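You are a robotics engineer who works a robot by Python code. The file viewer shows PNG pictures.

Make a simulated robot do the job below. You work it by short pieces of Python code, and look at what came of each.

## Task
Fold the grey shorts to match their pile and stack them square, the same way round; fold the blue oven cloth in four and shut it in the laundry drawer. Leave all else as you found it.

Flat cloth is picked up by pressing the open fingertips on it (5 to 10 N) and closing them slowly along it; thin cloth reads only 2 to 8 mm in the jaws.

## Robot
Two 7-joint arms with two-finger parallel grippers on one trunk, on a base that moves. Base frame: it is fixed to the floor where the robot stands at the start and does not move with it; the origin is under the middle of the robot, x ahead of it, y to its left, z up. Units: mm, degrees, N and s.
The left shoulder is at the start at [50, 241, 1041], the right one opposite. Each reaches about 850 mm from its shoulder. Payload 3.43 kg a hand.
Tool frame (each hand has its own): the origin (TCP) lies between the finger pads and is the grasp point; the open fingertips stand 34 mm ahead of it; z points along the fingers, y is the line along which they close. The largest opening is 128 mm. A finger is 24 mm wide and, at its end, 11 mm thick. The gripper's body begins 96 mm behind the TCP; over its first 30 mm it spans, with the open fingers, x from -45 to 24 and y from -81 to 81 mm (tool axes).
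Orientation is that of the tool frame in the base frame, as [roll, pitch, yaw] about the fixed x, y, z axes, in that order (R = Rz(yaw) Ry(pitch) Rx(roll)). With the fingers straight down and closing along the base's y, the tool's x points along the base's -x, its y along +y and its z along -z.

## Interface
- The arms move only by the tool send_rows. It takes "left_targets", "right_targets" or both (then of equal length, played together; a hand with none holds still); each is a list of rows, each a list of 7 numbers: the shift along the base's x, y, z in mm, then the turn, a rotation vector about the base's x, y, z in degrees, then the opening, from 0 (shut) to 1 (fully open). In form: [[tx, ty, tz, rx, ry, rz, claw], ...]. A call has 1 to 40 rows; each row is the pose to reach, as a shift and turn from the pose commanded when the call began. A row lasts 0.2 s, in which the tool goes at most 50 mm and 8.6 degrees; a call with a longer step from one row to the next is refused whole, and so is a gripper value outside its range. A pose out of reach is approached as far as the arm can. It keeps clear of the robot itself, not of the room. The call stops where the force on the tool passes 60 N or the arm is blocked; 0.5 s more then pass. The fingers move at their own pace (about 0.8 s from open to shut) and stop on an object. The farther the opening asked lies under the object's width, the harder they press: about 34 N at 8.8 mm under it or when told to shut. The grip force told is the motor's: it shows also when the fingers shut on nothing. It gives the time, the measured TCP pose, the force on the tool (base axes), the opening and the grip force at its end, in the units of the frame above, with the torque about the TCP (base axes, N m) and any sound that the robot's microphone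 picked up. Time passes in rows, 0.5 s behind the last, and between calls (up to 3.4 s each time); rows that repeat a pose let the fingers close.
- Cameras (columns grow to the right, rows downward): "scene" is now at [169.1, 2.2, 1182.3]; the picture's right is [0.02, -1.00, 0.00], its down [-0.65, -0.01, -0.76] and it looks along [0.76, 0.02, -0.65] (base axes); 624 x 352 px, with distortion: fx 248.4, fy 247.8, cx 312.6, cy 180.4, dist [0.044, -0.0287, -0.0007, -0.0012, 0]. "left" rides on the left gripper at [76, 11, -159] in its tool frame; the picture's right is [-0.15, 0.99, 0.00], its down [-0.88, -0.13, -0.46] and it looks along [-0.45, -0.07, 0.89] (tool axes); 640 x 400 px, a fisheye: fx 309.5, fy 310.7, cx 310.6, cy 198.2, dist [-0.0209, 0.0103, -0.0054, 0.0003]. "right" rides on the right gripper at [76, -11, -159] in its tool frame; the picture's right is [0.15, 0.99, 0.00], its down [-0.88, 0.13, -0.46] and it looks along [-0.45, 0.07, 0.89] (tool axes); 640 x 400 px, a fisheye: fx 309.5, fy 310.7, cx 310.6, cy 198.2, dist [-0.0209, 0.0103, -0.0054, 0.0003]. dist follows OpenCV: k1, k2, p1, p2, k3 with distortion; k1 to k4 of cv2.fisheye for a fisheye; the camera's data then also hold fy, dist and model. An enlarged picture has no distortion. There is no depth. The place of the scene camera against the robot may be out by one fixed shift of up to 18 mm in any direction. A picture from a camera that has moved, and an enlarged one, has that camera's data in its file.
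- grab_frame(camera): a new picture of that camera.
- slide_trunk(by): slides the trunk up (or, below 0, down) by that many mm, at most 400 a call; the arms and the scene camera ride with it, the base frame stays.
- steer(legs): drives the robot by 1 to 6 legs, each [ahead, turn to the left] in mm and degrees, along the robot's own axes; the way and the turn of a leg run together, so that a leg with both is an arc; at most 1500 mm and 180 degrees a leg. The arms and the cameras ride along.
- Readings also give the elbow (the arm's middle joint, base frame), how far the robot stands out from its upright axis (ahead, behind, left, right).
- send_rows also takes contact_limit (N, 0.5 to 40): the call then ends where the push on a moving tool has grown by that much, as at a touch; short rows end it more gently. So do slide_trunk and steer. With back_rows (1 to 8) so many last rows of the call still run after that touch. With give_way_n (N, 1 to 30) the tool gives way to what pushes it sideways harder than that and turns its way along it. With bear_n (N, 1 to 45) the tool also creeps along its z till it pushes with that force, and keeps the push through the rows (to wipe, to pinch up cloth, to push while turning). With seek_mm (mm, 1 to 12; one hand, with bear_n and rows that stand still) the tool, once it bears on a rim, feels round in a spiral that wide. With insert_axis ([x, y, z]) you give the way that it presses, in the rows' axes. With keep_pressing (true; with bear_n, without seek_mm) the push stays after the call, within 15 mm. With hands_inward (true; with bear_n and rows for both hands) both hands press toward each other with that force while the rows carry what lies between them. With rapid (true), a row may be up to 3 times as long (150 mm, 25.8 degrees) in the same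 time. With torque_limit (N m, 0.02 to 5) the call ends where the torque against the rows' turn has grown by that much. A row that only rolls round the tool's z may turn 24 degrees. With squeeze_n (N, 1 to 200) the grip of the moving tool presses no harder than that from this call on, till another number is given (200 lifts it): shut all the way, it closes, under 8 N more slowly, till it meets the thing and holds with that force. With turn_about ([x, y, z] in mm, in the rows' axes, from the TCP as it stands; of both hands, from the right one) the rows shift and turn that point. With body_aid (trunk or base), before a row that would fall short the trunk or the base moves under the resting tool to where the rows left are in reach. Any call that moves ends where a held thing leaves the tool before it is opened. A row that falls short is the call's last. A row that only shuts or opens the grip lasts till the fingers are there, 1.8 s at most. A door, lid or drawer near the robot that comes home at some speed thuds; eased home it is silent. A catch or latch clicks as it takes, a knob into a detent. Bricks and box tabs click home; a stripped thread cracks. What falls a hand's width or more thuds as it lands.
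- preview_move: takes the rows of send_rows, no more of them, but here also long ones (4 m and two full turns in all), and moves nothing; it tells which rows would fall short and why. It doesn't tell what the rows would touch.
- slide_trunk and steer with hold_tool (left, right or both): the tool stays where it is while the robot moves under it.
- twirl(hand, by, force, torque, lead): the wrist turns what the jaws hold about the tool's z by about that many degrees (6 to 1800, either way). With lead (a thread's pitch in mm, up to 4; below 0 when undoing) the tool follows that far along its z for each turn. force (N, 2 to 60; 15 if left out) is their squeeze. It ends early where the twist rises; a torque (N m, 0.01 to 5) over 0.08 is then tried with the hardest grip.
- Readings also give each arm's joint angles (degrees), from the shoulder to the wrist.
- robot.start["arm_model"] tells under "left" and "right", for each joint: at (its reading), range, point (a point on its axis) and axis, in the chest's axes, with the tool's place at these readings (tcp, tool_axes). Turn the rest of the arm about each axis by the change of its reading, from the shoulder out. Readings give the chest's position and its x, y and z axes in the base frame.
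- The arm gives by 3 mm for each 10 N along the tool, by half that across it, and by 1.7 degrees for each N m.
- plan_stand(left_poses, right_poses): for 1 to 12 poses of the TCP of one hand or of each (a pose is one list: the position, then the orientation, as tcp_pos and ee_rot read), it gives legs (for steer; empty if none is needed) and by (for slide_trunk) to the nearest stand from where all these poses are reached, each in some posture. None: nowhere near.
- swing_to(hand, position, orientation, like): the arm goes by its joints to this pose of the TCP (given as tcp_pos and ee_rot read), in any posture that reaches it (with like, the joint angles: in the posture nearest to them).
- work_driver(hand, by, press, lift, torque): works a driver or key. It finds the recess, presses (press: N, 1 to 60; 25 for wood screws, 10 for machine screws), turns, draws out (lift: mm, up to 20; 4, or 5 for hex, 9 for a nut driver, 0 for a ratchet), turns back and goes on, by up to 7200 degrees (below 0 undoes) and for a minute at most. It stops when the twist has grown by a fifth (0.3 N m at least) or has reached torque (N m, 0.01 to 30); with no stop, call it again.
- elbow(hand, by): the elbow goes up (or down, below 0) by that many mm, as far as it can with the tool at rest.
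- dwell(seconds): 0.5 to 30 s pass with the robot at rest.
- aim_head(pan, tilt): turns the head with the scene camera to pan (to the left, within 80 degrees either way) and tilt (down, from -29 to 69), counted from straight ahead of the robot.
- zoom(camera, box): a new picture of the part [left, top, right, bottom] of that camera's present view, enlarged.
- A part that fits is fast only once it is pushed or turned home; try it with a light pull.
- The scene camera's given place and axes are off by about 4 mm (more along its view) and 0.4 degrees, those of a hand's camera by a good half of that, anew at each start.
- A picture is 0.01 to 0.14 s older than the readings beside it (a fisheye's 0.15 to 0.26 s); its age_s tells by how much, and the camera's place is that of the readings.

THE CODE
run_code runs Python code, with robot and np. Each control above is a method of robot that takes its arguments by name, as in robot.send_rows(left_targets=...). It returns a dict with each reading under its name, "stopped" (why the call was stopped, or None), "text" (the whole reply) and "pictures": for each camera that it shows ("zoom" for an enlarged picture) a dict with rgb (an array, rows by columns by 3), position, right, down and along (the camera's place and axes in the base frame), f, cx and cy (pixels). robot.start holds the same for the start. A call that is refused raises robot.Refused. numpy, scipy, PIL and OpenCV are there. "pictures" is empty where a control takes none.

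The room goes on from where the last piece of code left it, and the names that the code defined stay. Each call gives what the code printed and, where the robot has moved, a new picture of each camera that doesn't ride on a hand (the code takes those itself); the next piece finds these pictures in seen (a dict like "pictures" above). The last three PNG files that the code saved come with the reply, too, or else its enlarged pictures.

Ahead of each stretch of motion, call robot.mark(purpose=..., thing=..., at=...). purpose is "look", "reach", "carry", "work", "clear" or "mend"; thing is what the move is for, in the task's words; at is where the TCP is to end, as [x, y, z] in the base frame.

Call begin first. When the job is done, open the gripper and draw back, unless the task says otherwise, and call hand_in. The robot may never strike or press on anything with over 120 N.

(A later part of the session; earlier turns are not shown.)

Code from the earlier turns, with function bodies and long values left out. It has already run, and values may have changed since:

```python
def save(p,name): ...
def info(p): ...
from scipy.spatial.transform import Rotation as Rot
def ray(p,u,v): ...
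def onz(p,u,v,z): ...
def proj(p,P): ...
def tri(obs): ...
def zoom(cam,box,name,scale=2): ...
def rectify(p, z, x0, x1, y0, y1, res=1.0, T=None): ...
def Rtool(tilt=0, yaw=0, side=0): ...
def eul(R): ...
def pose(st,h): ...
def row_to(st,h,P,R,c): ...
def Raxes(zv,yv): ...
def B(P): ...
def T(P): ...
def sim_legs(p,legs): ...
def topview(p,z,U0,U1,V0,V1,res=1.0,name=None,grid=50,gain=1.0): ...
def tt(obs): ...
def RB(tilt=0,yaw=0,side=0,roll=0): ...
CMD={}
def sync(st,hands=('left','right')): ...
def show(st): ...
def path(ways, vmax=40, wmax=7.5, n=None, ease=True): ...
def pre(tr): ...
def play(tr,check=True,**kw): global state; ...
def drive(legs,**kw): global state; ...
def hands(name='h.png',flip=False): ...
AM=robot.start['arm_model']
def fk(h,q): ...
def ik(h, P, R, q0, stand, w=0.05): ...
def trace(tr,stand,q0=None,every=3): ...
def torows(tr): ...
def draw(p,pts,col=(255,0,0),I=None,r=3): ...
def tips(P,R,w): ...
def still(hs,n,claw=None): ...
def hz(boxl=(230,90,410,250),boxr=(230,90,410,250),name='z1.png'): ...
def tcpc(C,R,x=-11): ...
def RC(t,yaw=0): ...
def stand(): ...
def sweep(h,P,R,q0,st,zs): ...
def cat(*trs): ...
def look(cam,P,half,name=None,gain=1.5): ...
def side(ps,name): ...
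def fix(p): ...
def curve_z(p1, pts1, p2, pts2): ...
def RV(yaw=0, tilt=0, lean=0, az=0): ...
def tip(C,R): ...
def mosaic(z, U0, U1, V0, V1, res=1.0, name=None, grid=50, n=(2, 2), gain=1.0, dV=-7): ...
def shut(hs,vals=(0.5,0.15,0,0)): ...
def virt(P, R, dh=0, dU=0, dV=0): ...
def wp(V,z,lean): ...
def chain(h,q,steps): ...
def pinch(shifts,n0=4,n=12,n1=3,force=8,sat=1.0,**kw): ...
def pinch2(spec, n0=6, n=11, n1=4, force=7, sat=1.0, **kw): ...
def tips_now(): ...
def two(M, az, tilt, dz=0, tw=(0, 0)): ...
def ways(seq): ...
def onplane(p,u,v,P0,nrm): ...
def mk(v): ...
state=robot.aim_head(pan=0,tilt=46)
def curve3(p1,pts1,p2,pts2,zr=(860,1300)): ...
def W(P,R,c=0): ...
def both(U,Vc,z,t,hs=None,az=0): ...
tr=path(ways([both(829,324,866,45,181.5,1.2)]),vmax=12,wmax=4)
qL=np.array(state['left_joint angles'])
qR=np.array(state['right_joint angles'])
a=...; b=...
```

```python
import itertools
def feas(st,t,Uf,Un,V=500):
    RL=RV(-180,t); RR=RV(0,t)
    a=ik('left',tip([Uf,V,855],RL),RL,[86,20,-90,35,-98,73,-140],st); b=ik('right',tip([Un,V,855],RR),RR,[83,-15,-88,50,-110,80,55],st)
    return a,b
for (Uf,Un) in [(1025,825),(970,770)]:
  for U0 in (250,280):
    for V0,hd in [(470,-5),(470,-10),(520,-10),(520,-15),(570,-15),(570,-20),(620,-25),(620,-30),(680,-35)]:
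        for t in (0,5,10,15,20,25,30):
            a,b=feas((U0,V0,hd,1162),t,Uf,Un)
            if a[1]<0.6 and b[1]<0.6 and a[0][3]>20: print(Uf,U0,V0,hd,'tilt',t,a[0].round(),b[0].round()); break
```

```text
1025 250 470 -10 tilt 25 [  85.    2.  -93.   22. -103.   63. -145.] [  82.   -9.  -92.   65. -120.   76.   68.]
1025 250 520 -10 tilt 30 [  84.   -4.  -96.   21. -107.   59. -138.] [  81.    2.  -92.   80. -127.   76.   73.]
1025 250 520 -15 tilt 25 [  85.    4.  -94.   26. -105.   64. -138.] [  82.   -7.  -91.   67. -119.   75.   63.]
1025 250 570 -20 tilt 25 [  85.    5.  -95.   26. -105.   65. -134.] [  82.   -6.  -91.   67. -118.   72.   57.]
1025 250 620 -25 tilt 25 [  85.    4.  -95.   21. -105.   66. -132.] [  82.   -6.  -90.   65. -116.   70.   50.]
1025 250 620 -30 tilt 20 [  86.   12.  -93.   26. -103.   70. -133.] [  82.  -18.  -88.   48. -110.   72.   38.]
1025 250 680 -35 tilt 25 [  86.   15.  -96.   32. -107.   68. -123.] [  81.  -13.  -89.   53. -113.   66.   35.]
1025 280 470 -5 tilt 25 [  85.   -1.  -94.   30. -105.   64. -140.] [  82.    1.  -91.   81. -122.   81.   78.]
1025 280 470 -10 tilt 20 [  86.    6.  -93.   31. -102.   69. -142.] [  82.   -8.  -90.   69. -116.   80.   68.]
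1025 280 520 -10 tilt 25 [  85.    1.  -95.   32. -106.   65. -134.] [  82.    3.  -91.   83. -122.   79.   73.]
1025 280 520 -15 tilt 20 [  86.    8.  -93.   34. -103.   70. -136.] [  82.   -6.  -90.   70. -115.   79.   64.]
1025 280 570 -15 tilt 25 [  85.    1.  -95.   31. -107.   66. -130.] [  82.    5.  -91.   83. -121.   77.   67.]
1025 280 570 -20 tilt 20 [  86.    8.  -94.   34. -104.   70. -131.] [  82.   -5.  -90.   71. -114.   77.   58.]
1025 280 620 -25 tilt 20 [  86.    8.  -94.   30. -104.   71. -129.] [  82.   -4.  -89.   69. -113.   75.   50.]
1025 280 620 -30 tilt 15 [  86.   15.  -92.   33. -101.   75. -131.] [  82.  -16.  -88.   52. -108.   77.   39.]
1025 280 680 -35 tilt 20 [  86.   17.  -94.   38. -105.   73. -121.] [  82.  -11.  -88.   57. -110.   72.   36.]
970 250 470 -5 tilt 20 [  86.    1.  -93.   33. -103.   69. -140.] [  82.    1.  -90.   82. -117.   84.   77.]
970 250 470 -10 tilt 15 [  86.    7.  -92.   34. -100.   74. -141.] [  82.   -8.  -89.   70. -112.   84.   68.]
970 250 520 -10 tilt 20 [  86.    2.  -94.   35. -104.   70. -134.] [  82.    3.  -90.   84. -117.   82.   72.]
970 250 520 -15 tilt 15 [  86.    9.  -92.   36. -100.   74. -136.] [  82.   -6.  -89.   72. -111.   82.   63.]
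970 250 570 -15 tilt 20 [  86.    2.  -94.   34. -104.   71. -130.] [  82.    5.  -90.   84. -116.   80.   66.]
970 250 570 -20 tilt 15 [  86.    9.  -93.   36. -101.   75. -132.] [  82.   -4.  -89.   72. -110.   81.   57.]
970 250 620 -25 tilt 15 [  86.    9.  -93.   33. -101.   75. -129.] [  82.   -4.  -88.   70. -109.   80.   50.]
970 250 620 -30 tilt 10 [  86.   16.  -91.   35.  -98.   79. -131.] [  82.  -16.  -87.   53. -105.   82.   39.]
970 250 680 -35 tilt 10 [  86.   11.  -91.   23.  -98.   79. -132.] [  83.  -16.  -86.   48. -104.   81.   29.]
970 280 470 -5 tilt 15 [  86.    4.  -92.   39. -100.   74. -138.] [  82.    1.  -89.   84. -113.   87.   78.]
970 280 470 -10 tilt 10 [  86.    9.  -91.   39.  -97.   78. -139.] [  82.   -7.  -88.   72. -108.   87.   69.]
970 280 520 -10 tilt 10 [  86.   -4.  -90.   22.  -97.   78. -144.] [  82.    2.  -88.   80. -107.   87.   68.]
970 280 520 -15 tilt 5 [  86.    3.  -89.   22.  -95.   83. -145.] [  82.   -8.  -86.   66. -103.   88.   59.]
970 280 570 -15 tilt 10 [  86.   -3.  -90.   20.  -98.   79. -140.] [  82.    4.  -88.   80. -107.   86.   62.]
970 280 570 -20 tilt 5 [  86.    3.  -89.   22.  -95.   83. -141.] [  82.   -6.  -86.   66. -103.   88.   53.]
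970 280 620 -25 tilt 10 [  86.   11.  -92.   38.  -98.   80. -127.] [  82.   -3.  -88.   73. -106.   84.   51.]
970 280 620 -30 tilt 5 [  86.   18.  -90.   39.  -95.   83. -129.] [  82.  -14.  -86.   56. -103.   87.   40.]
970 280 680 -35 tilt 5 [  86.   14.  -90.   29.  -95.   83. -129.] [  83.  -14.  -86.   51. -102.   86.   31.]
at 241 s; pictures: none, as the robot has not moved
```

```python
robot.mark(purpose='clear',thing='blue oven cloth',at=B([750,324,925]).tolist())
def wc(d,c): return {h:(d[h][0],d[h][1],c) for h in d}
t1=path(ways([wc(both(829,324,870,45,181.5,1.2),0.12)]),n=4,ease=False)
for h in t1: t1[h]=(t1[h][0],t1[h][1],np.array([0.1,0.12,0.12,0.12]))
C0={h:list(CMD[h]) for h in CMD}
for h in t1: CMD[h]=[t1[h][0][-1],t1[h][1][-1],0.12]
t2=path(ways([wc(both(810,324,878,45,181.5,1.2),0.16),wc(both(775,324,900,42,181.5,1.2),0.2)]),vmax=14)
for h in C0: CMD[h]=C0[h]
tr=cat(t1,t2); pre(tr); play(tr)
print(tips_now())
L,R=hands()
mosaic(855,740,1140,60,600,0.6,'m.png',gain=1.3)
```

```text
11 rows: every row is in reach
t 243.7 stopped None | robot [250.  452.9] -0.1 chest z 1161.2
  left [748.3 505.1 925.1] z [0.67, 0.01, -0.74] y [-0.74, -0.01, -0.67] F [-0.3  0.9  2.1] w 25.8 g 0.0 q [101, 18, -113, 116, -131, 77, 19]
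  right [755.4 141.8 925.5] z [0.67, 0.01, -0.74] y [0.74, 0.02, 0.67] F [-0.2 -1.1 -0.9] w 25.0 g 0.0 q [91, 75, -104, 125, -136, 55, -24]
   left joints allow a turn about the tool's z of : [220.0, -190.0]
   right joints allow a turn about the tool's z of : [200.0, -160.0]
{'left': array([771.2, 505.5, 900. ]), 'right': array([778.3, 142.3, 900.4])}
at 244 s; pictures: scene, h.png, m.png
```

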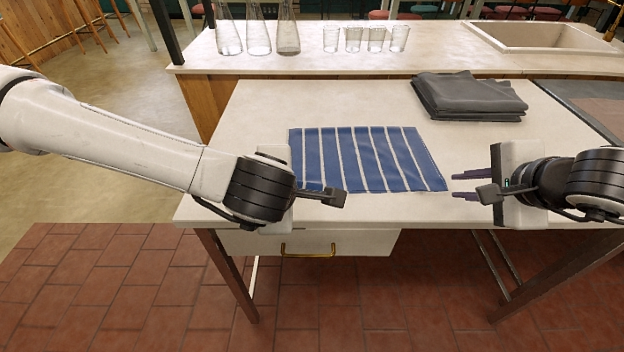

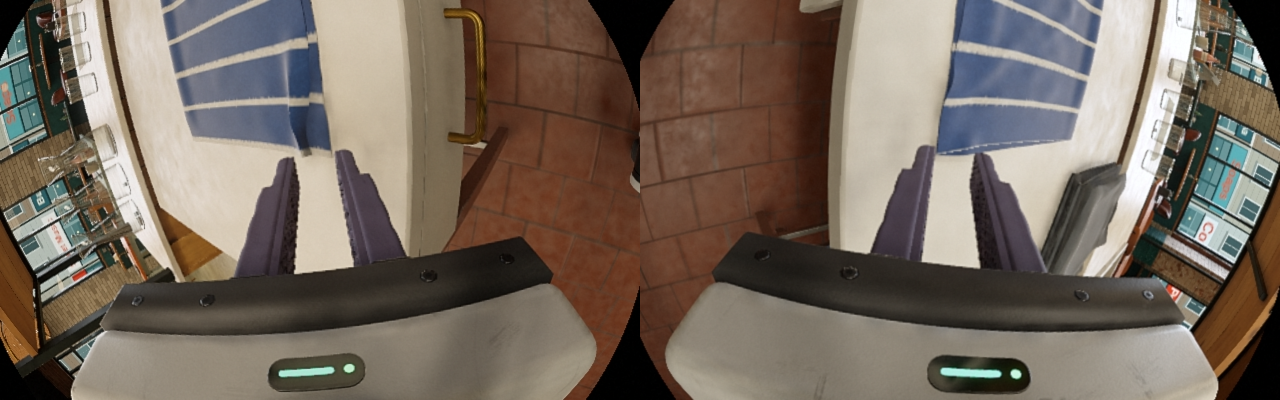

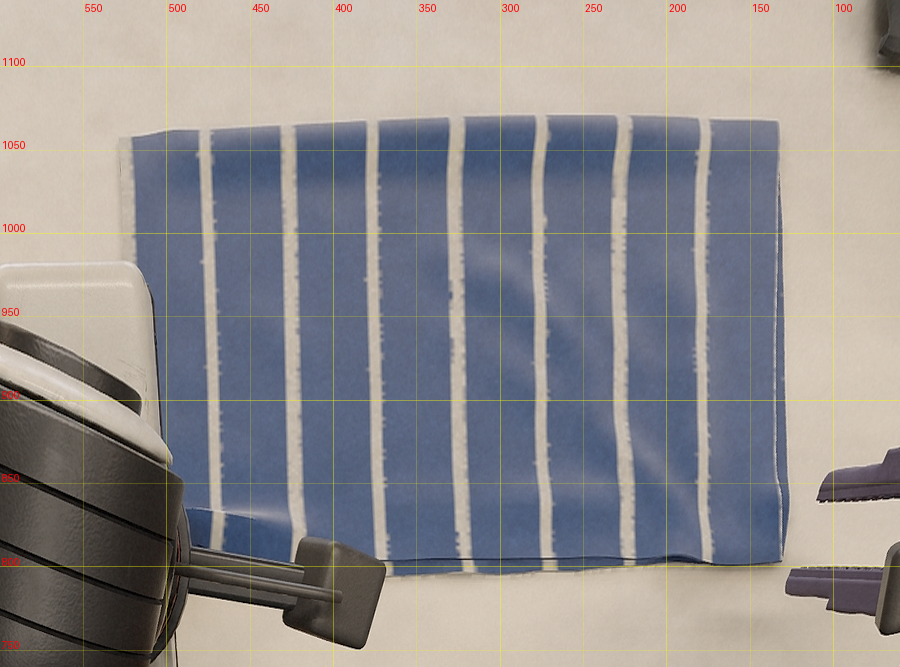

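```python
a=look('left',[825,490,860],60); b=look('right',[820,160,860],60); side([a,b],'a.png')
p=look('scene',[830,430,860],52,'s.png')
print(tt([(L,447,13)],) if False else '')
```

```text
at 244 s; pictures: a.png, s.png
```

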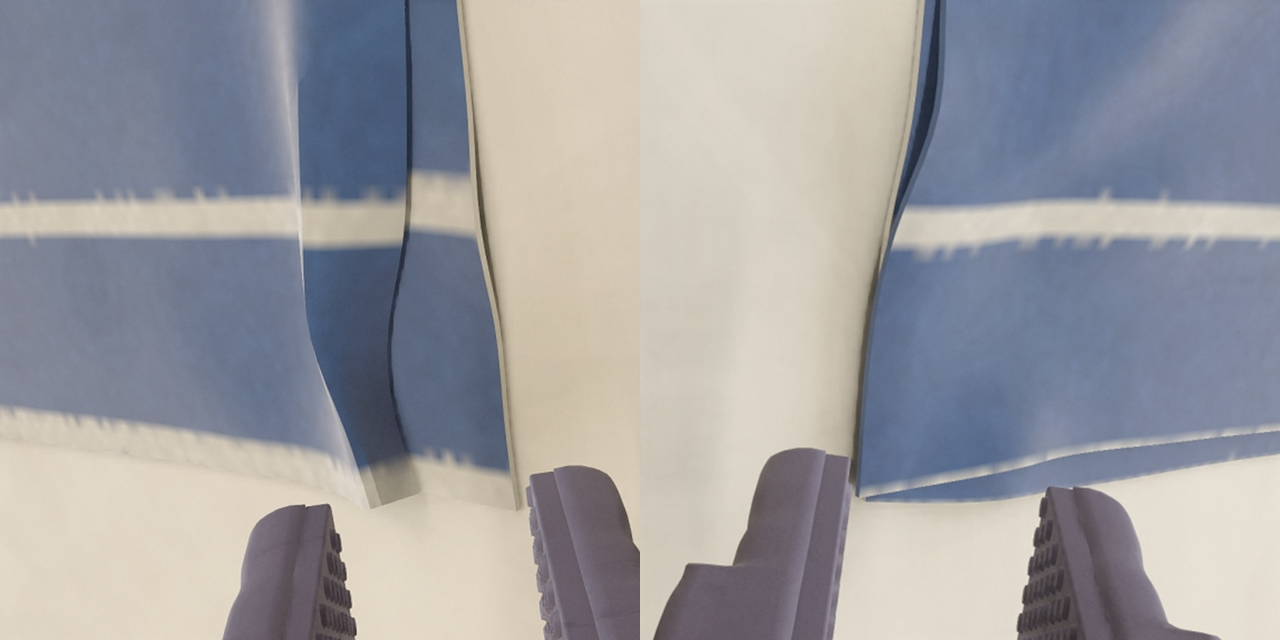

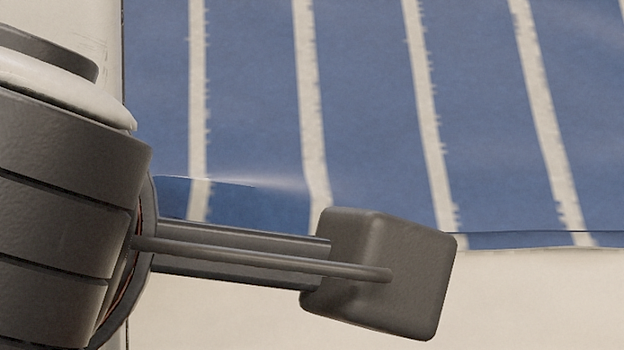

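```python
print(tt([(a,301,222),(fix(p),200,178)]))
for nm,u,v,z in [('hem s1',408,213,854),('low s1',476,208,851),('hem corner',418,493,854),('low corner',517,510,851),('crest corner',368,508,865),('crest corner',368,508,870),('crest corner',368,508,875),('hem mid',390,350,854),('hem top',408,0,854),('low top',462,0,851)]:
    print(nm,z,T(onz(a,u,v,z)).round())
print(T(a['position']).round())
c=look('right',[825,490,860],25,'c.png')
```

```text
(array([826.6, 468.4, 861.2]), array([1., 1.]))
hem s1 854 [808. 469. 854.]
low s1 851 [796. 468. 851.]
hem corner 854 [814. 517. 854.]
low corner 851 [794. 519. 851.]
crest corner 865 [816. 517. 865.]
crest corner 870 [811. 514. 870.]
crest corner 875 [805. 511. 875.]
hem mid 854 [816. 492. 854.]
hem top 854 [802. 437. 854.]
low top 851 [794. 438. 851.]
[ 635.  426. 1036.]
at 244 s; pictures: c.png
```

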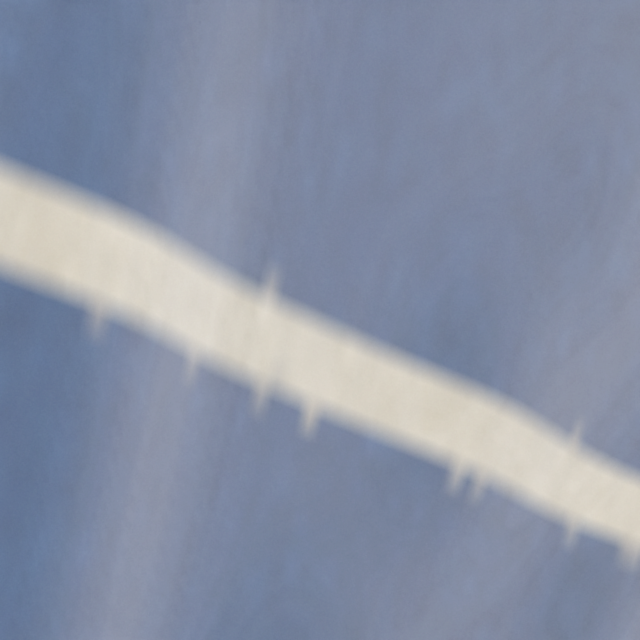

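```python
Lh1=look('left',[692,467,750],110,'d.png')
robot.mark(purpose='work',thing='blue oven cloth',at=B([818,324,892]).tolist())
tr=path(ways([both(812,324,885,22,155,1.2),both(826,324,859,8,144,1.2)]),vmax=22,wmax=6)
pre(tr); play(tr)
print(tips_now())
a=look('left',[825,490,860],80); b=look('right',[820,160,860],80); side([a,b],'a.png')
```

```text
8 rows: every row is in reach
t 245.9 stopped None | robot [250.  452.9] -0.1 chest z 1162.5
  left [817.8 467.7 892.6] z [0.14, 0.0, -0.99] y [-0.99, -0.02, -0.14] F [-2.3  1.1 -0.7] w 0.0 g 26.9 q [92, 5, -102, 64, -89, 76, -29]
  right [822.9 179.4 893.3] z [0.14, 0.0, -0.99] y [0.99, 0.02, 0.14] F [ 0.3 -0.5 -1.6] w 0.0 g 26.4 q [93, 42, -102, 79, -90, 74, -54]
   left joints allow a turn about the tool's z of : [140.0, -200.0]
   right joints allow a turn about the tool's z of : [220.0, -110.0]
{'left': array([822.5, 467.7, 858.9]), 'right': array([827.5, 179.5, 859.6])}
at 246 s; pictures: scene, d.png, a.png
```

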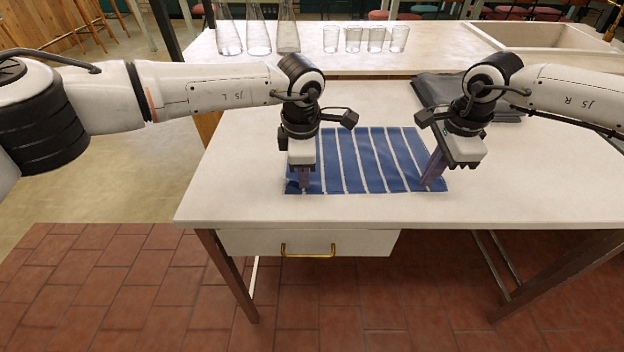

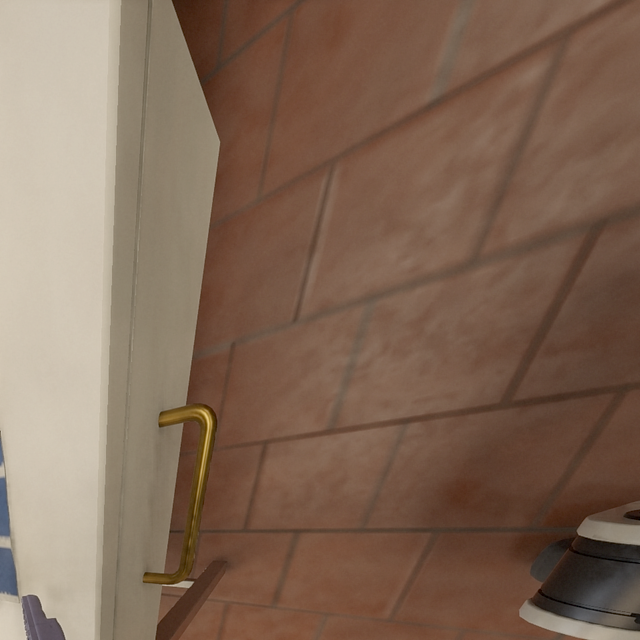

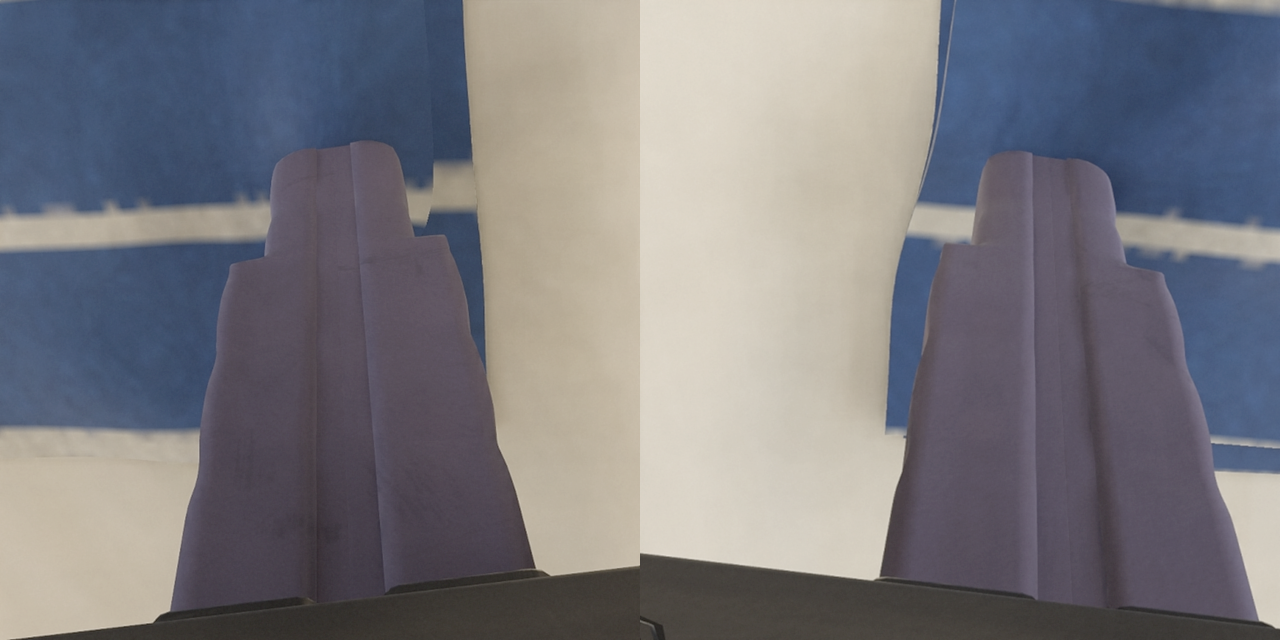

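```python
robot.mark(purpose='work',thing='blue oven cloth',at=B([755,324,888]).tolist())
f=np.r_[np.zeros(4),0.04,0.13,0.26,0.41,0.57,0.72,0.86,0.96,1.0]
tr={h:(CMD[h][0]+f[:,None]*B([-65,0,0]),Rot.concatenate([CMD[h][1]]*len(f)),np.zeros(len(f))) for h in ('left','right')}
play(tr,bear_n=5)
print(state['text'][:300]); print(tips_now())
a=look('left',[765,490,860],80); b=look('right',[760,160,860],80); side([a,b],'a.png')
mosaic(855,690,1090,60,600,0.6,'m.png',gain=1.3)
```

```text
t 248.8 stopped None | robot [250.  452.9] -0.1 chest z 1162.5
  left [755.8 467.5 887.6] z [0.15, -0.0, -0.99] y [-0.99, -0.02, -0.15] F [1.4 1.3 7.5] w 0.0 g 26.5 q [94, 11, -103, 83, -92, 75, -15]
  right [761.7 180.9 887.6] z [0.15, 0.01, -0.99] y [0.99, 0.02, 0.15] F [2. 0. 7.] w 0.0 g 26.8 q [93, 52, -102, 97, -94, 73, -44]
   left joints allow a turn about the tool's z of : [150.0, -190.0]
   right joints allow a turn about the tool's z of : [210.0, -120.0]
clock: 248.8
left_tcp_pos: [833.3, 308.9, 887.6]
left_ee_rot: [-171.6, -0.3, -100.1]
left_contact_force: [1.6, 1.0, 7.5]
left_wrist_torque: [-0.27, 0.1, -0.15]
left_width: 0.0
left_grip_force: 26.5
left_joint angles: [94.2, 11.3, -103.3, 83.4, -92.6, 75.5, -15.7]
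left_elbow: [742.0, 605.0, 1180.0]
r
{'left': array([760.8, 467.5, 854. ]), 'right': array([766.7, 181.1, 854. ])}
at 249 s; pictures: scene, a.png, m.png
```

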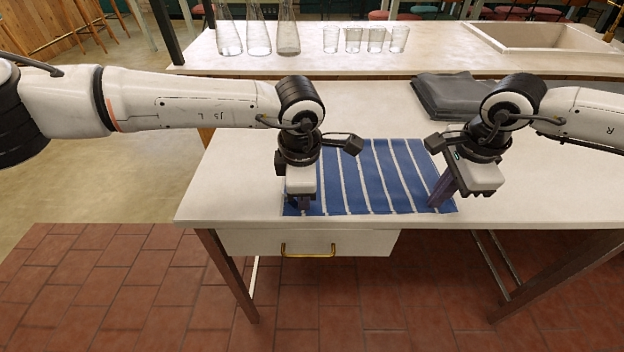

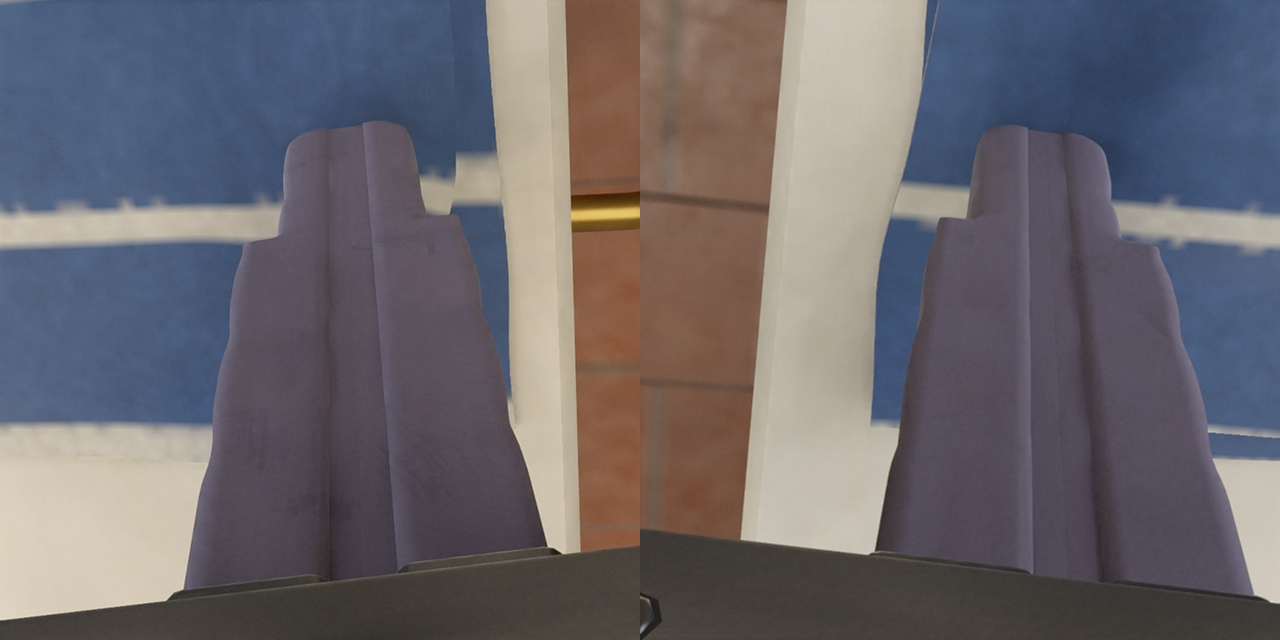

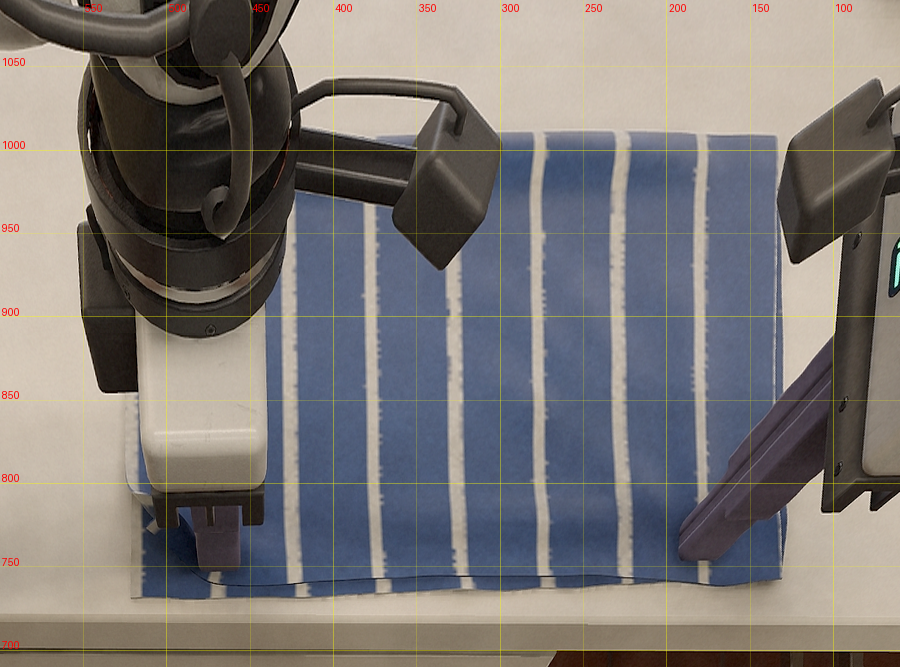

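```python
robot.mark(purpose='clear',thing='blue oven cloth',at=B([735,467,930]).tolist())
tr=path({'left':[W([760,467,872],RV(-90,9)),W([750,467,900],RV(-90,20),0.15)],'right':[W([766,181,872],RV(90,9)),W([765,170,905],RV(80,12))]},vmax=22,wmax=6)
pre(tr); play(tr)
a=look('left',[765,490,860],70); Lh2=look('left',[692,467,750],70); side([a,Lh2],'a.png')
mosaic(855,690,1090,60,600,0.6,'m.png',gain=1.3)
```

```text
5 rows: every row is in reach
t 250.9 stopped None | robot [250.  452.9] -0.1 chest z 1162.5
  left [737.  467.4 927.1] z [0.33, 0.0, -0.94] y [-0.94, 0.0, -0.33] F [-2.2  0.6  0.5] w 19.0 g 0.1 q [100, 14, -104, 99, -101, 75, -2]
  right [756.  168.7 933. ] z [0.2, 0.0, -0.98] y [0.97, -0.17, 0.19] F [ 0.3  1.  -0.8] w 0.0 g 26.1 q [98, 56, -100, 102, -94, 77, -33]
   left joints allow a turn about the tool's z of : [170.0, -180.0]
   right joints allow a turn about the tool's z of : [200.0, -140.0]
at 251 s; pictures: scene, a.png, m.png
```

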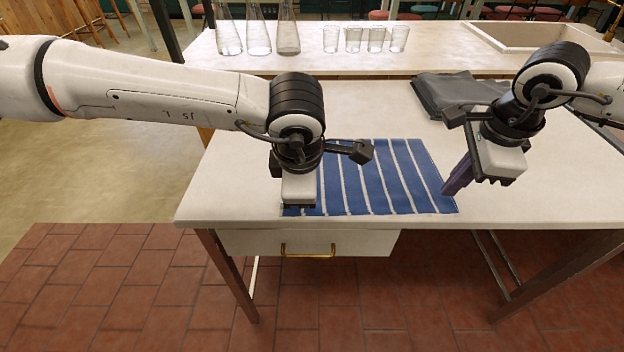

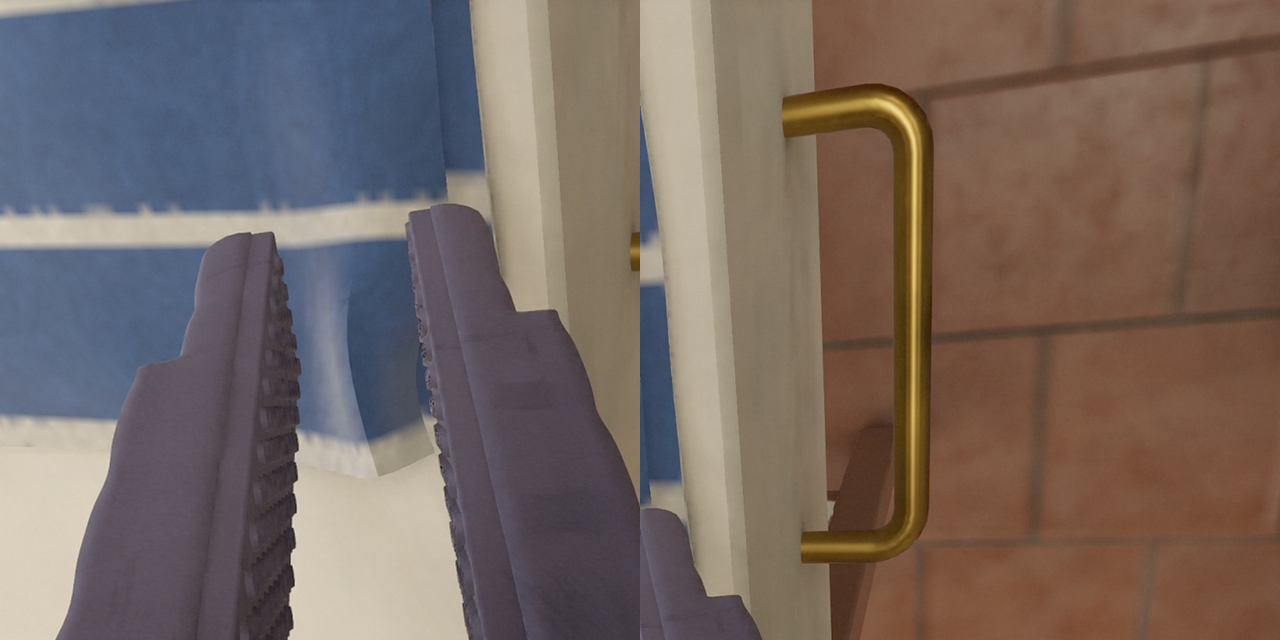

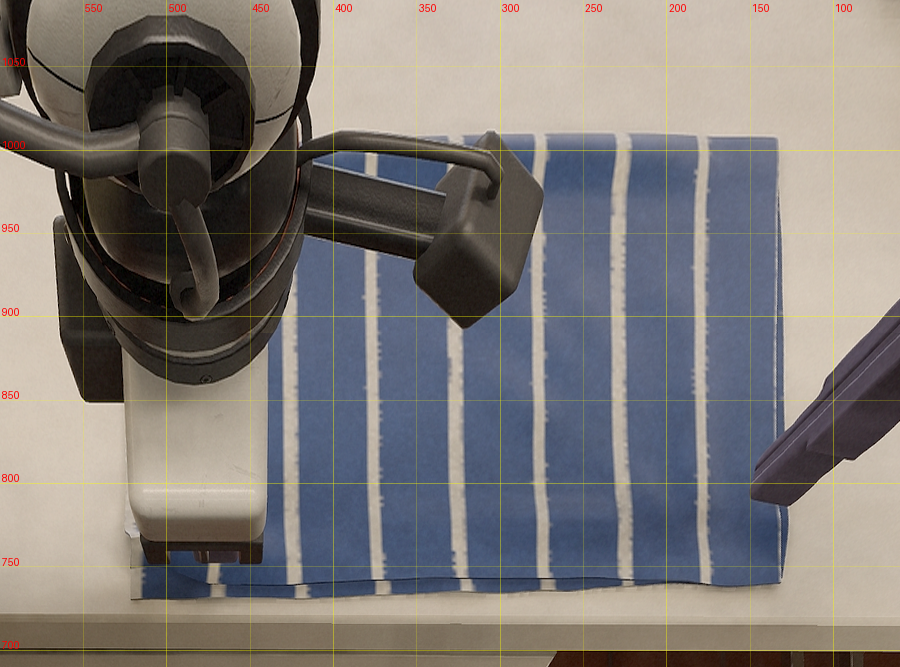

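```python
ph=look('scene',[700,467,750],52,'s.png')
print(tt([(Lh1,160,419),(Lh2,143,117)]), tt([(Lh1,144,578),(Lh2,162,547)]))
print(tt([(Lh1,206,414),(Lh2,263,115)]), tt([(Lh1,183,574),(Lh2,262,538)]))
print(T(Lh1['position']),T(Lh2['position']),T(ph['position']))
```

```text
(array([723.6, 400.2, 755.9]), array([0.4, 0.4])) (array([724. , 517.9, 756.3]), array([0.6, 0.6]))
(array([694.2, 403.6, 759.4]), array([0.3, 0.3])) (array([693.9, 512.5, 759.4]), array([1.3, 1.3]))
[ 634.8  426.2 1035.9] [ 673.8  390.  1073.7] [ 414.   456.9 1295. ]
at 251 s; pictures: s.png
```

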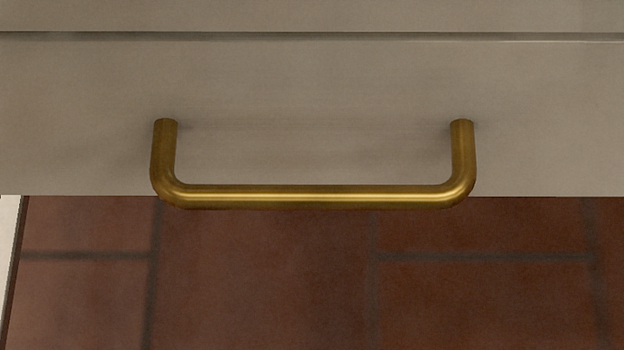

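```python
q=fix(ph)
print(tt([(Lh1,160,419),(Lh2,143,117),(q,462,123)]), tt([(Lh1,144,578),(Lh2,162,547),(q,165,122)]))
print(tt([(Lh1,206,414),(Lh2,263,115),(q,458,192)]), tt([(Lh1,183,574),(Lh2,262,538),(q,168,192)]))
for z in (754,757,760):
    print(z,T(onz(Lh2,273,330,z)).round(1),T(onz(Lh1,198,500,z)).round(1),T(onz(q,313,197,z)).round(1), 'dia',np.linalg.norm(onz(Lh2,254,330,z)-onz(Lh2,292,330,z)).round(1))
qL=np.array(state['left_joint angles'])
for U0 in (100,130):
  for t in (25,35,45):
    print(U0,t)
    Rr=RV(-90,t); st=(U0,453,0,1162)
    chain('left',qL,[(tip([750-250+U0,467,900],RV(-90,20)),RV(-90,20),st),(tip([697,460,747],Rr),Rr,st),(tip([550,460,747],Rr),Rr,st),(tip([400,460,747],Rr),Rr,st)])
```

```text
(array([724.3, 399.4, 752.2]), array([1. , 0.7, 1.4])) (array([725. , 519.6, 751.6]), array([0.8, 0.6, 0.2]))
(array([695. , 402.8, 750.6]), array([1.3, 1.1, 1.6])) (array([695.1, 516. , 749.7]), array([1.6, 1.5, 0.3]))
754 [691.9 456.1 754. ] [692.1 456.5 754. ] [690.4 458.6 754. ] dia 9.8
757 [691.7 455.5 757. ] [691.5 456.1 757. ] [688.9 458.6 757. ] dia 9.7
760 [691.6 454.9 760. ] [690.9 455.8 760. ] [687.4 458.5 760. ] dia 9.6
100 25
left [588. 467. 932.] [ 101   15 -104  100 -102   76   -3] 0.0 0.0
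left [683. 460. 778.] [  83    5 -113   71 -116   58  -10] 0.0 0.0
left [536. 460. 778.] [  85   10 -117  104 -129   71   19] 0.0 0.0
left [386. 460. 778.] [  78    3 -120  124 -137   89   42] 0.0 0.0
100 35
left [588. 467. 932.] [ 101   15 -104  100 -102   76   -3] 0.0 0.0
left [677. 460. 775.] [  83    6 -118   79 -133   58    7] 0.0 0.0
left [530. 460. 775.] [  82    8 -120  108 -143   78   29] 0.0 0.0
left [380. 460. 775.] [  72   -2 -124  125 -148  101   47] 0.0 0.0
100 45
left [588. 467. 932.] [ 101   15 -104  100 -102   76   -3] 0.0 0.0
left [673. 460. 771.] [  81    5 -121   84 -149   63   20] 0.0 0.0
left [526. 460. 771.] [  78    5 -124  109 -156   86   36] 0.0 0.0
left [376. 460. 771.] [  65   -5 -129  122 -160  112   49] 0.0 0.0
130 25
left [618. 467. 932.] [ 101   15 -104  100 -102   76   -3] 0.0 0.0
left [683. 460. 778.] [  84    7 -115   79 -119   60   -3] 0.0 0.0
left [536. 460. 778.] [  84    9 -117  109 -131   74   24] 0.0 0.0
left [386. 460. 778.] [  76    0 -121  127 -138   94   47] 0.0 0.0
130 35
left [618. 467. 932.] [ 101   15 -104  100 -102   76   -3] 0.0 0.0
left [677. 460. 775.] [  83    7 -118   86 -135   62   12] 0.0 0.0
left [530. 460. 775.] [  81    7 -121  112 -145   82   33] 0.0 0.0
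left [380. 460. 775.] [  69   -5 -125  126 -149  106   51] 0.0 0.0
130 45
left [618. 467. 932.] [ 101   15 -104  100 -102   76   -3] 0.0 0.0
left [673. 460. 771.] [  81    6 -122   90 -151   67   24] 0.0 0.0
left [526. 460. 771.] [  76    4 -125  113 -157   91   39] 0.0 0.0
left [376. 460. 771.] [  66  -12 -133  123 -154  114   58] 0.0 0.0
at 251 s; pictures: none, as the robot has not moved
```

```python
for st in [(280,438,-10),(280,445,-5),(295,436,-10),(295,444,-5),(295,440,-8),(280,470,-10),(280,490,-12)]:
    for t in (0,4,8,12,16,20,25,30):
        a,b=feas(st+(1162,),t,972,772)
        if a[1]<0.6 and b[1]<0.6 and a[0][3]>18: print(st,'tilt',t,a[0].round(),b[0].round()); break
for U0 in (80,100,130):
  for t in (20,):
    Rr=RV(-90,t); dU=U0-250
    ws=[]
    for P in ([697,459,740],[550,459,740],[400,459,740]):
        p_,r_=virt(tip(P,Rr),Rr,0,dU,0); ws.append((p_,r_,0.1))
    tr=path({'left':ws},vmax=45); print(U0,t); pre(tr)
```

```text
(280, 438, -10) tilt 4 [  86.    5.  -89.   22.  -94.   83. -153.] [  82.  -16.  -86.   55. -104.   89.   61.]
(280, 445, -5) tilt 12 [  86.    4.  -91.   34.  -98.   76. -144.] [  82.   -4.  -88.   75. -110.   87.   75.]
(295, 436, -10) tilt 4 [  86.   12.  -90.   37.  -94.   83. -145.] [  82.  -15.  -86.   60. -104.   90.   65.]
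(295, 444, -5) tilt 8 [  86.    3.  -90.   32.  -96.   80. -146.] [  82.   -5.  -87.   74. -106.   89.   74.]
(295, 440, -8) tilt 4 [  86.    5.  -89.   28.  -94.   83. -149.] [  82.  -11.  -86.   64. -103.   90.   67.]
(280, 470, -10) tilt 8 [  86.    6.  -90.   31.  -96.   80. -144.] [  82.   -8.  -87.   68. -106.   88.   66.]
(280, 490, -12) tilt 8 [  86.    7.  -90.   32.  -96.   80. -142.] [  82.   -7.  -87.   69. -106.   87.   64.]
80 20
16 rows: every row is in reach
100 20
15 rows: every row is in reach
130 20
14 rows: every row is in reach
at 251 s; pictures: scene
```

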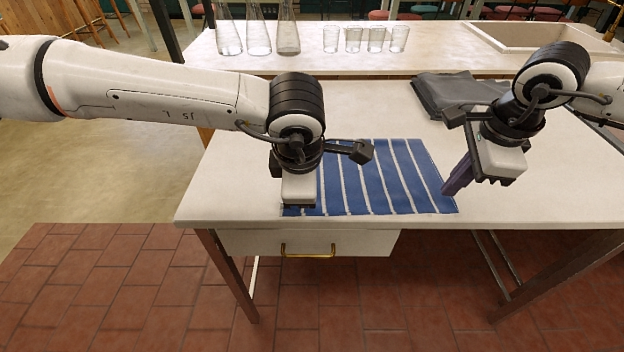

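```python
robot.mark(purpose='reach',thing='laundry drawer handle',at=B(tip([697,459,740],RV(-90,20))).tolist())
drive([(-135,0)])
Rr=RV(-90,20); CMD['left'][2]=0.15
tr=path({'left':[W([655,461,850],Rr,0.17),W([686,459,770],Rr,0.17)]},vmax=35)
pre(tr); play(tr)
print(tips_now())
a=look('left',[692,459,753],80,'a.png')
print(proj(a,B([[692,459,753],[692,420,753],[692,500,753]])))
```

```text
t 252.5 stopped None | robot [115.  459.4] -0.2 chest z 1162.5
  left [597.6 467.9 927.2] z [0.34, 0.0, -0.94] y [-0.94, 0.0, -0.34] F [-1.6  1.1  0. ] w 19.0 g 0.3 q [100, 14, -104, 99, -101, 75, -2]
  right [617.5 168.9 933.6] z [0.2, 0.0, -0.98] y [0.97, -0.17, 0.19] F [-1.3  0.4 -0.4] w 0.0 g 26.8 q [98, 56, -100, 102, -94, 77, -33]
7 rows: every row is in reach
t 254.4 stopped None | robot [114.5 459.4] -0.2 chest z 1162.5
  left [673.4 459.5 801.8] z [0.34, -0.0, -0.94] y [-0.94, 0.0, -0.34] F [-0.2  0.1  1.3] w 22.0 g 0.0 q [85, 6, -110, 73, -109, 62, -13]
  right [617.2 169.  933.4] z [0.2, 0.0, -0.98] y [0.97, -0.17, 0.19] F [-1.   0.6 -0.6] w 0.0 g 26.6 q [98, 56, -100, 102, -94, 77, -33]
   left joints allow a turn about the tool's z of : [160.0, -210.0]
{'left': array([684.9, 459.4, 769.8]), 'right': array([623.9, 169.1, 900.1])}
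[[321.9 335.8]
 [290.2 133. ]
 [350.3 517.4]]
at 254 s; pictures: scene, a.png
```

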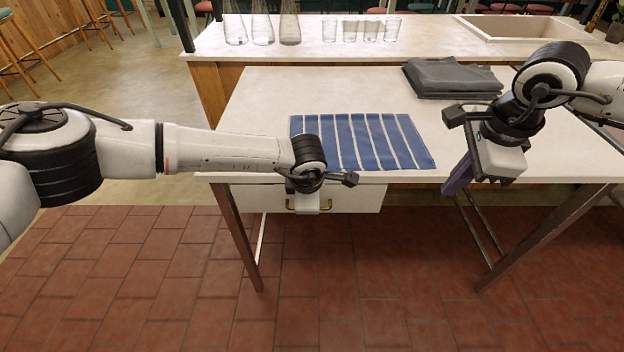

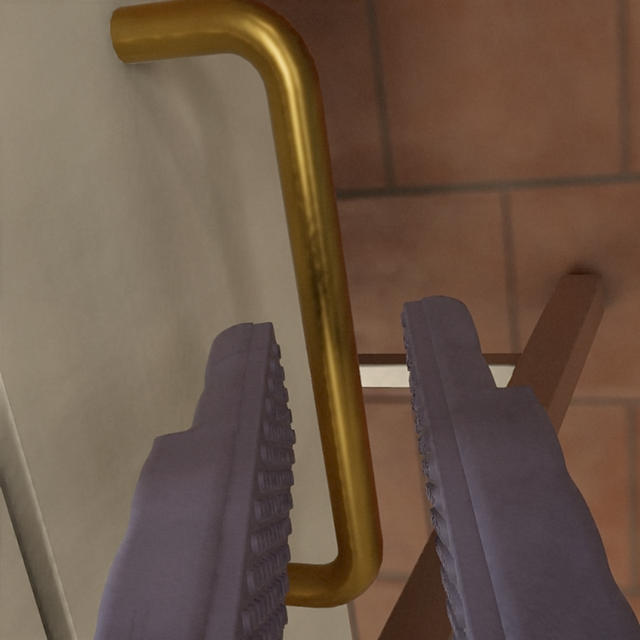

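```python
tr=path({'left':[W([697.5,459,739],Rr,0.17)]},vmax=14,ease=False); play(tr,contact_limit=12)
print(tips_now())
if not state['stopped']:
    play(still(['left'],2,0.0))
a=look('left',[692,459,753],80,'a.png')
```

```text
t 256.8 stopped None | robot [114.5 459.4] -0.2 chest z 1162.5
  left [686.4 459.3 771.6] z [0.34, -0.0, -0.94] y [-0.94, -0.0, -0.34] F [-1.1  0.2  0.7] w 22.0 g 0.1 q [81, 3, -111, 66, -110, 59, -16]
  right [617.2 169.  933.3] z [0.2, 0.0, -0.98] y [0.97, -0.17, 0.19] F [-1.1  0.5 -0.7] w 0.0 g 26.5 q [98, 56, -100, 102, -94, 77, -33]
   left joints allow a turn about the tool's z of : [150.0, -210.0]
{'left': array([698. , 459.3, 739.7]), 'right': array([623.9, 169.1, 900. ])}
t 257.8 stopped None | robot [114.5 459.4] -0.2 chest z 1162.5
  left [687.4 459.3 772.3] z [0.35, -0.0, -0.94] y [-0.94, -0.0, -0.35] F [1.2 0.  2.2] w 9.8 g 34.5 q [81, 3, -111, 66, -110, 59, -16]
  right [617.2 168.9 933.3] z [0.2, 0.0, -0.98] y [0.97, -0.17, 0.19] F [-1.   0.6 -0.6] w 0.0 g 26.9 q [98, 56, -100, 102, -94, 77, -33]
   left_mean force : [0.12, 0.16, 1.39]
   right_mean force : [-0.96, 0.75, -0.62]
   left joints allow a turn about the tool's z of : [150.0, -210.0]
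at 258 s; pictures: scene, a.png
```

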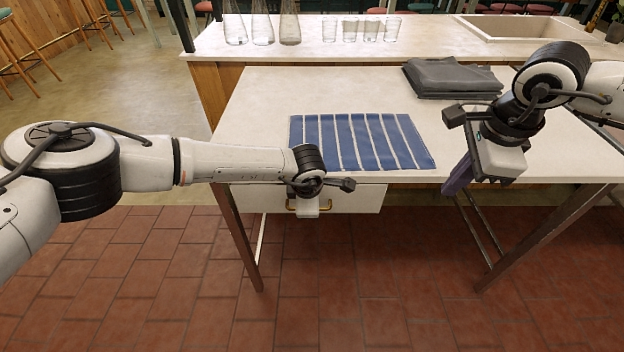

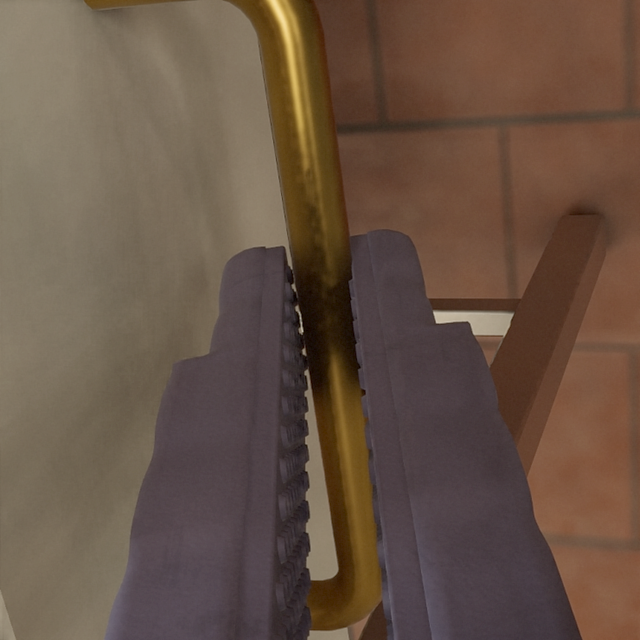

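```python
sync(state,['left']); CMD['left'][2]=0.0
P0=T(CMD['left'][0]); Hgrip=P0.copy()
robot.mark(purpose='work',thing='laundry drawer',at=B(P0+[-295,0,0]).tolist())
s=np.cumsum([3,7,12,17,21,23,23,23,23,22,19,14,9,4]); print(s)
tr={'left':(CMD['left'][0]+s[:,None]*B([-1,0,0]),Rot.concatenate([CMD['left'][1]]*len(s)),np.zeros(len(s)))}
play(tr,give_way_n=8)
print(tips_now())
L,R=hands()
ph=look('scene',[600,467,750],110,'s.png')
```

```text
[  3  10  22  39  60  83 106 129 152 174 193 207 216 220]
t 261.1 stopped None | robot [114.4 459.5] -0.2 chest z 1162.6
  left [467.6 460.9 772.4] z [0.35, -0.0, -0.94] y [-0.94, -0.0, -0.35] F [1.9 4.7 2. ] w 9.8 g 34.2 q [81, 8, -116, 113, -129, 77, 26]
  right [617.2 169.3 933.4] z [0.2, 0.0, -0.98] y [0.97, -0.17, 0.19] F [-1.   0.6 -0.5] w 0.0 g 26.7 q [98, 56, -100, 102, -94, 77, -33]
   left joints allow a turn about the tool's z of : [170.0, -180.0]
{'left': array([479.5, 460.9, 740.6]), 'right': array([623.9, 169.4, 900.1])}
at 261 s; pictures: scene, h.png, s.png
```

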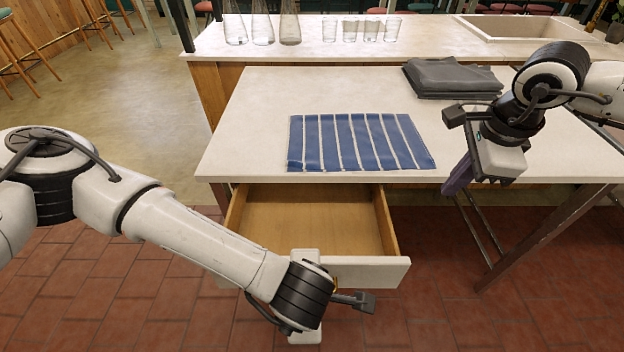

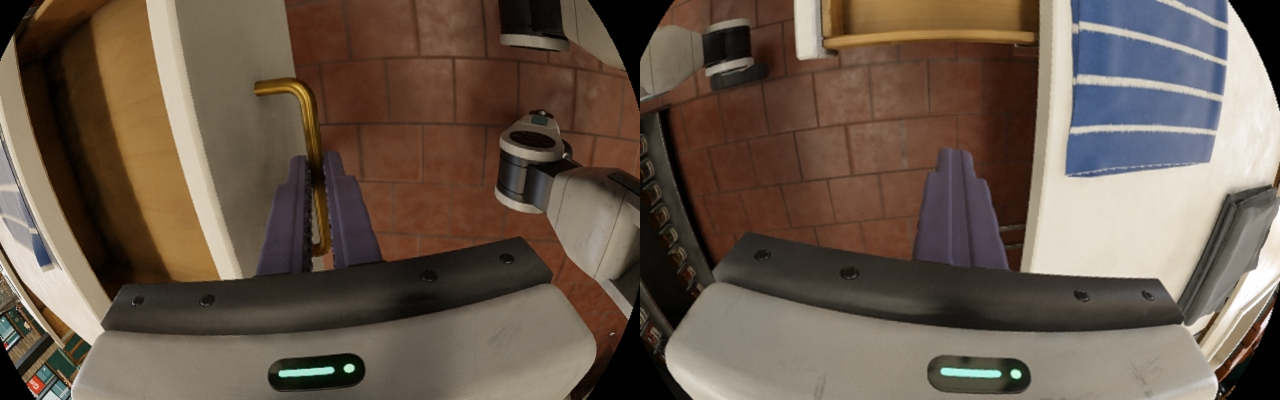

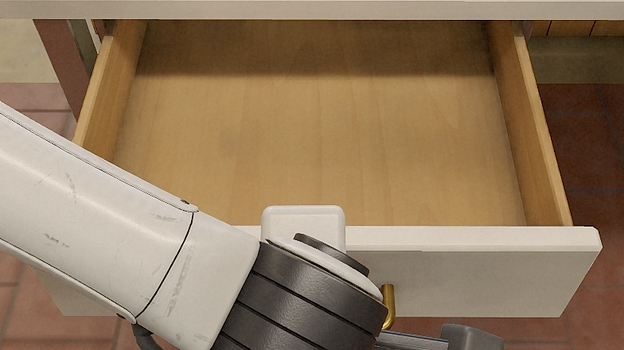

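```python
a=look('left',[800,400,740],90,gain=2.2); b=look('right',[620,300,760],130,gain=1.8); side([a,b],'a.png')
mosaic(712,450,900,200,720,0.7,'m.png',gain=1.5)
```

```text
at 261 s; pictures: a.png, m.png
```

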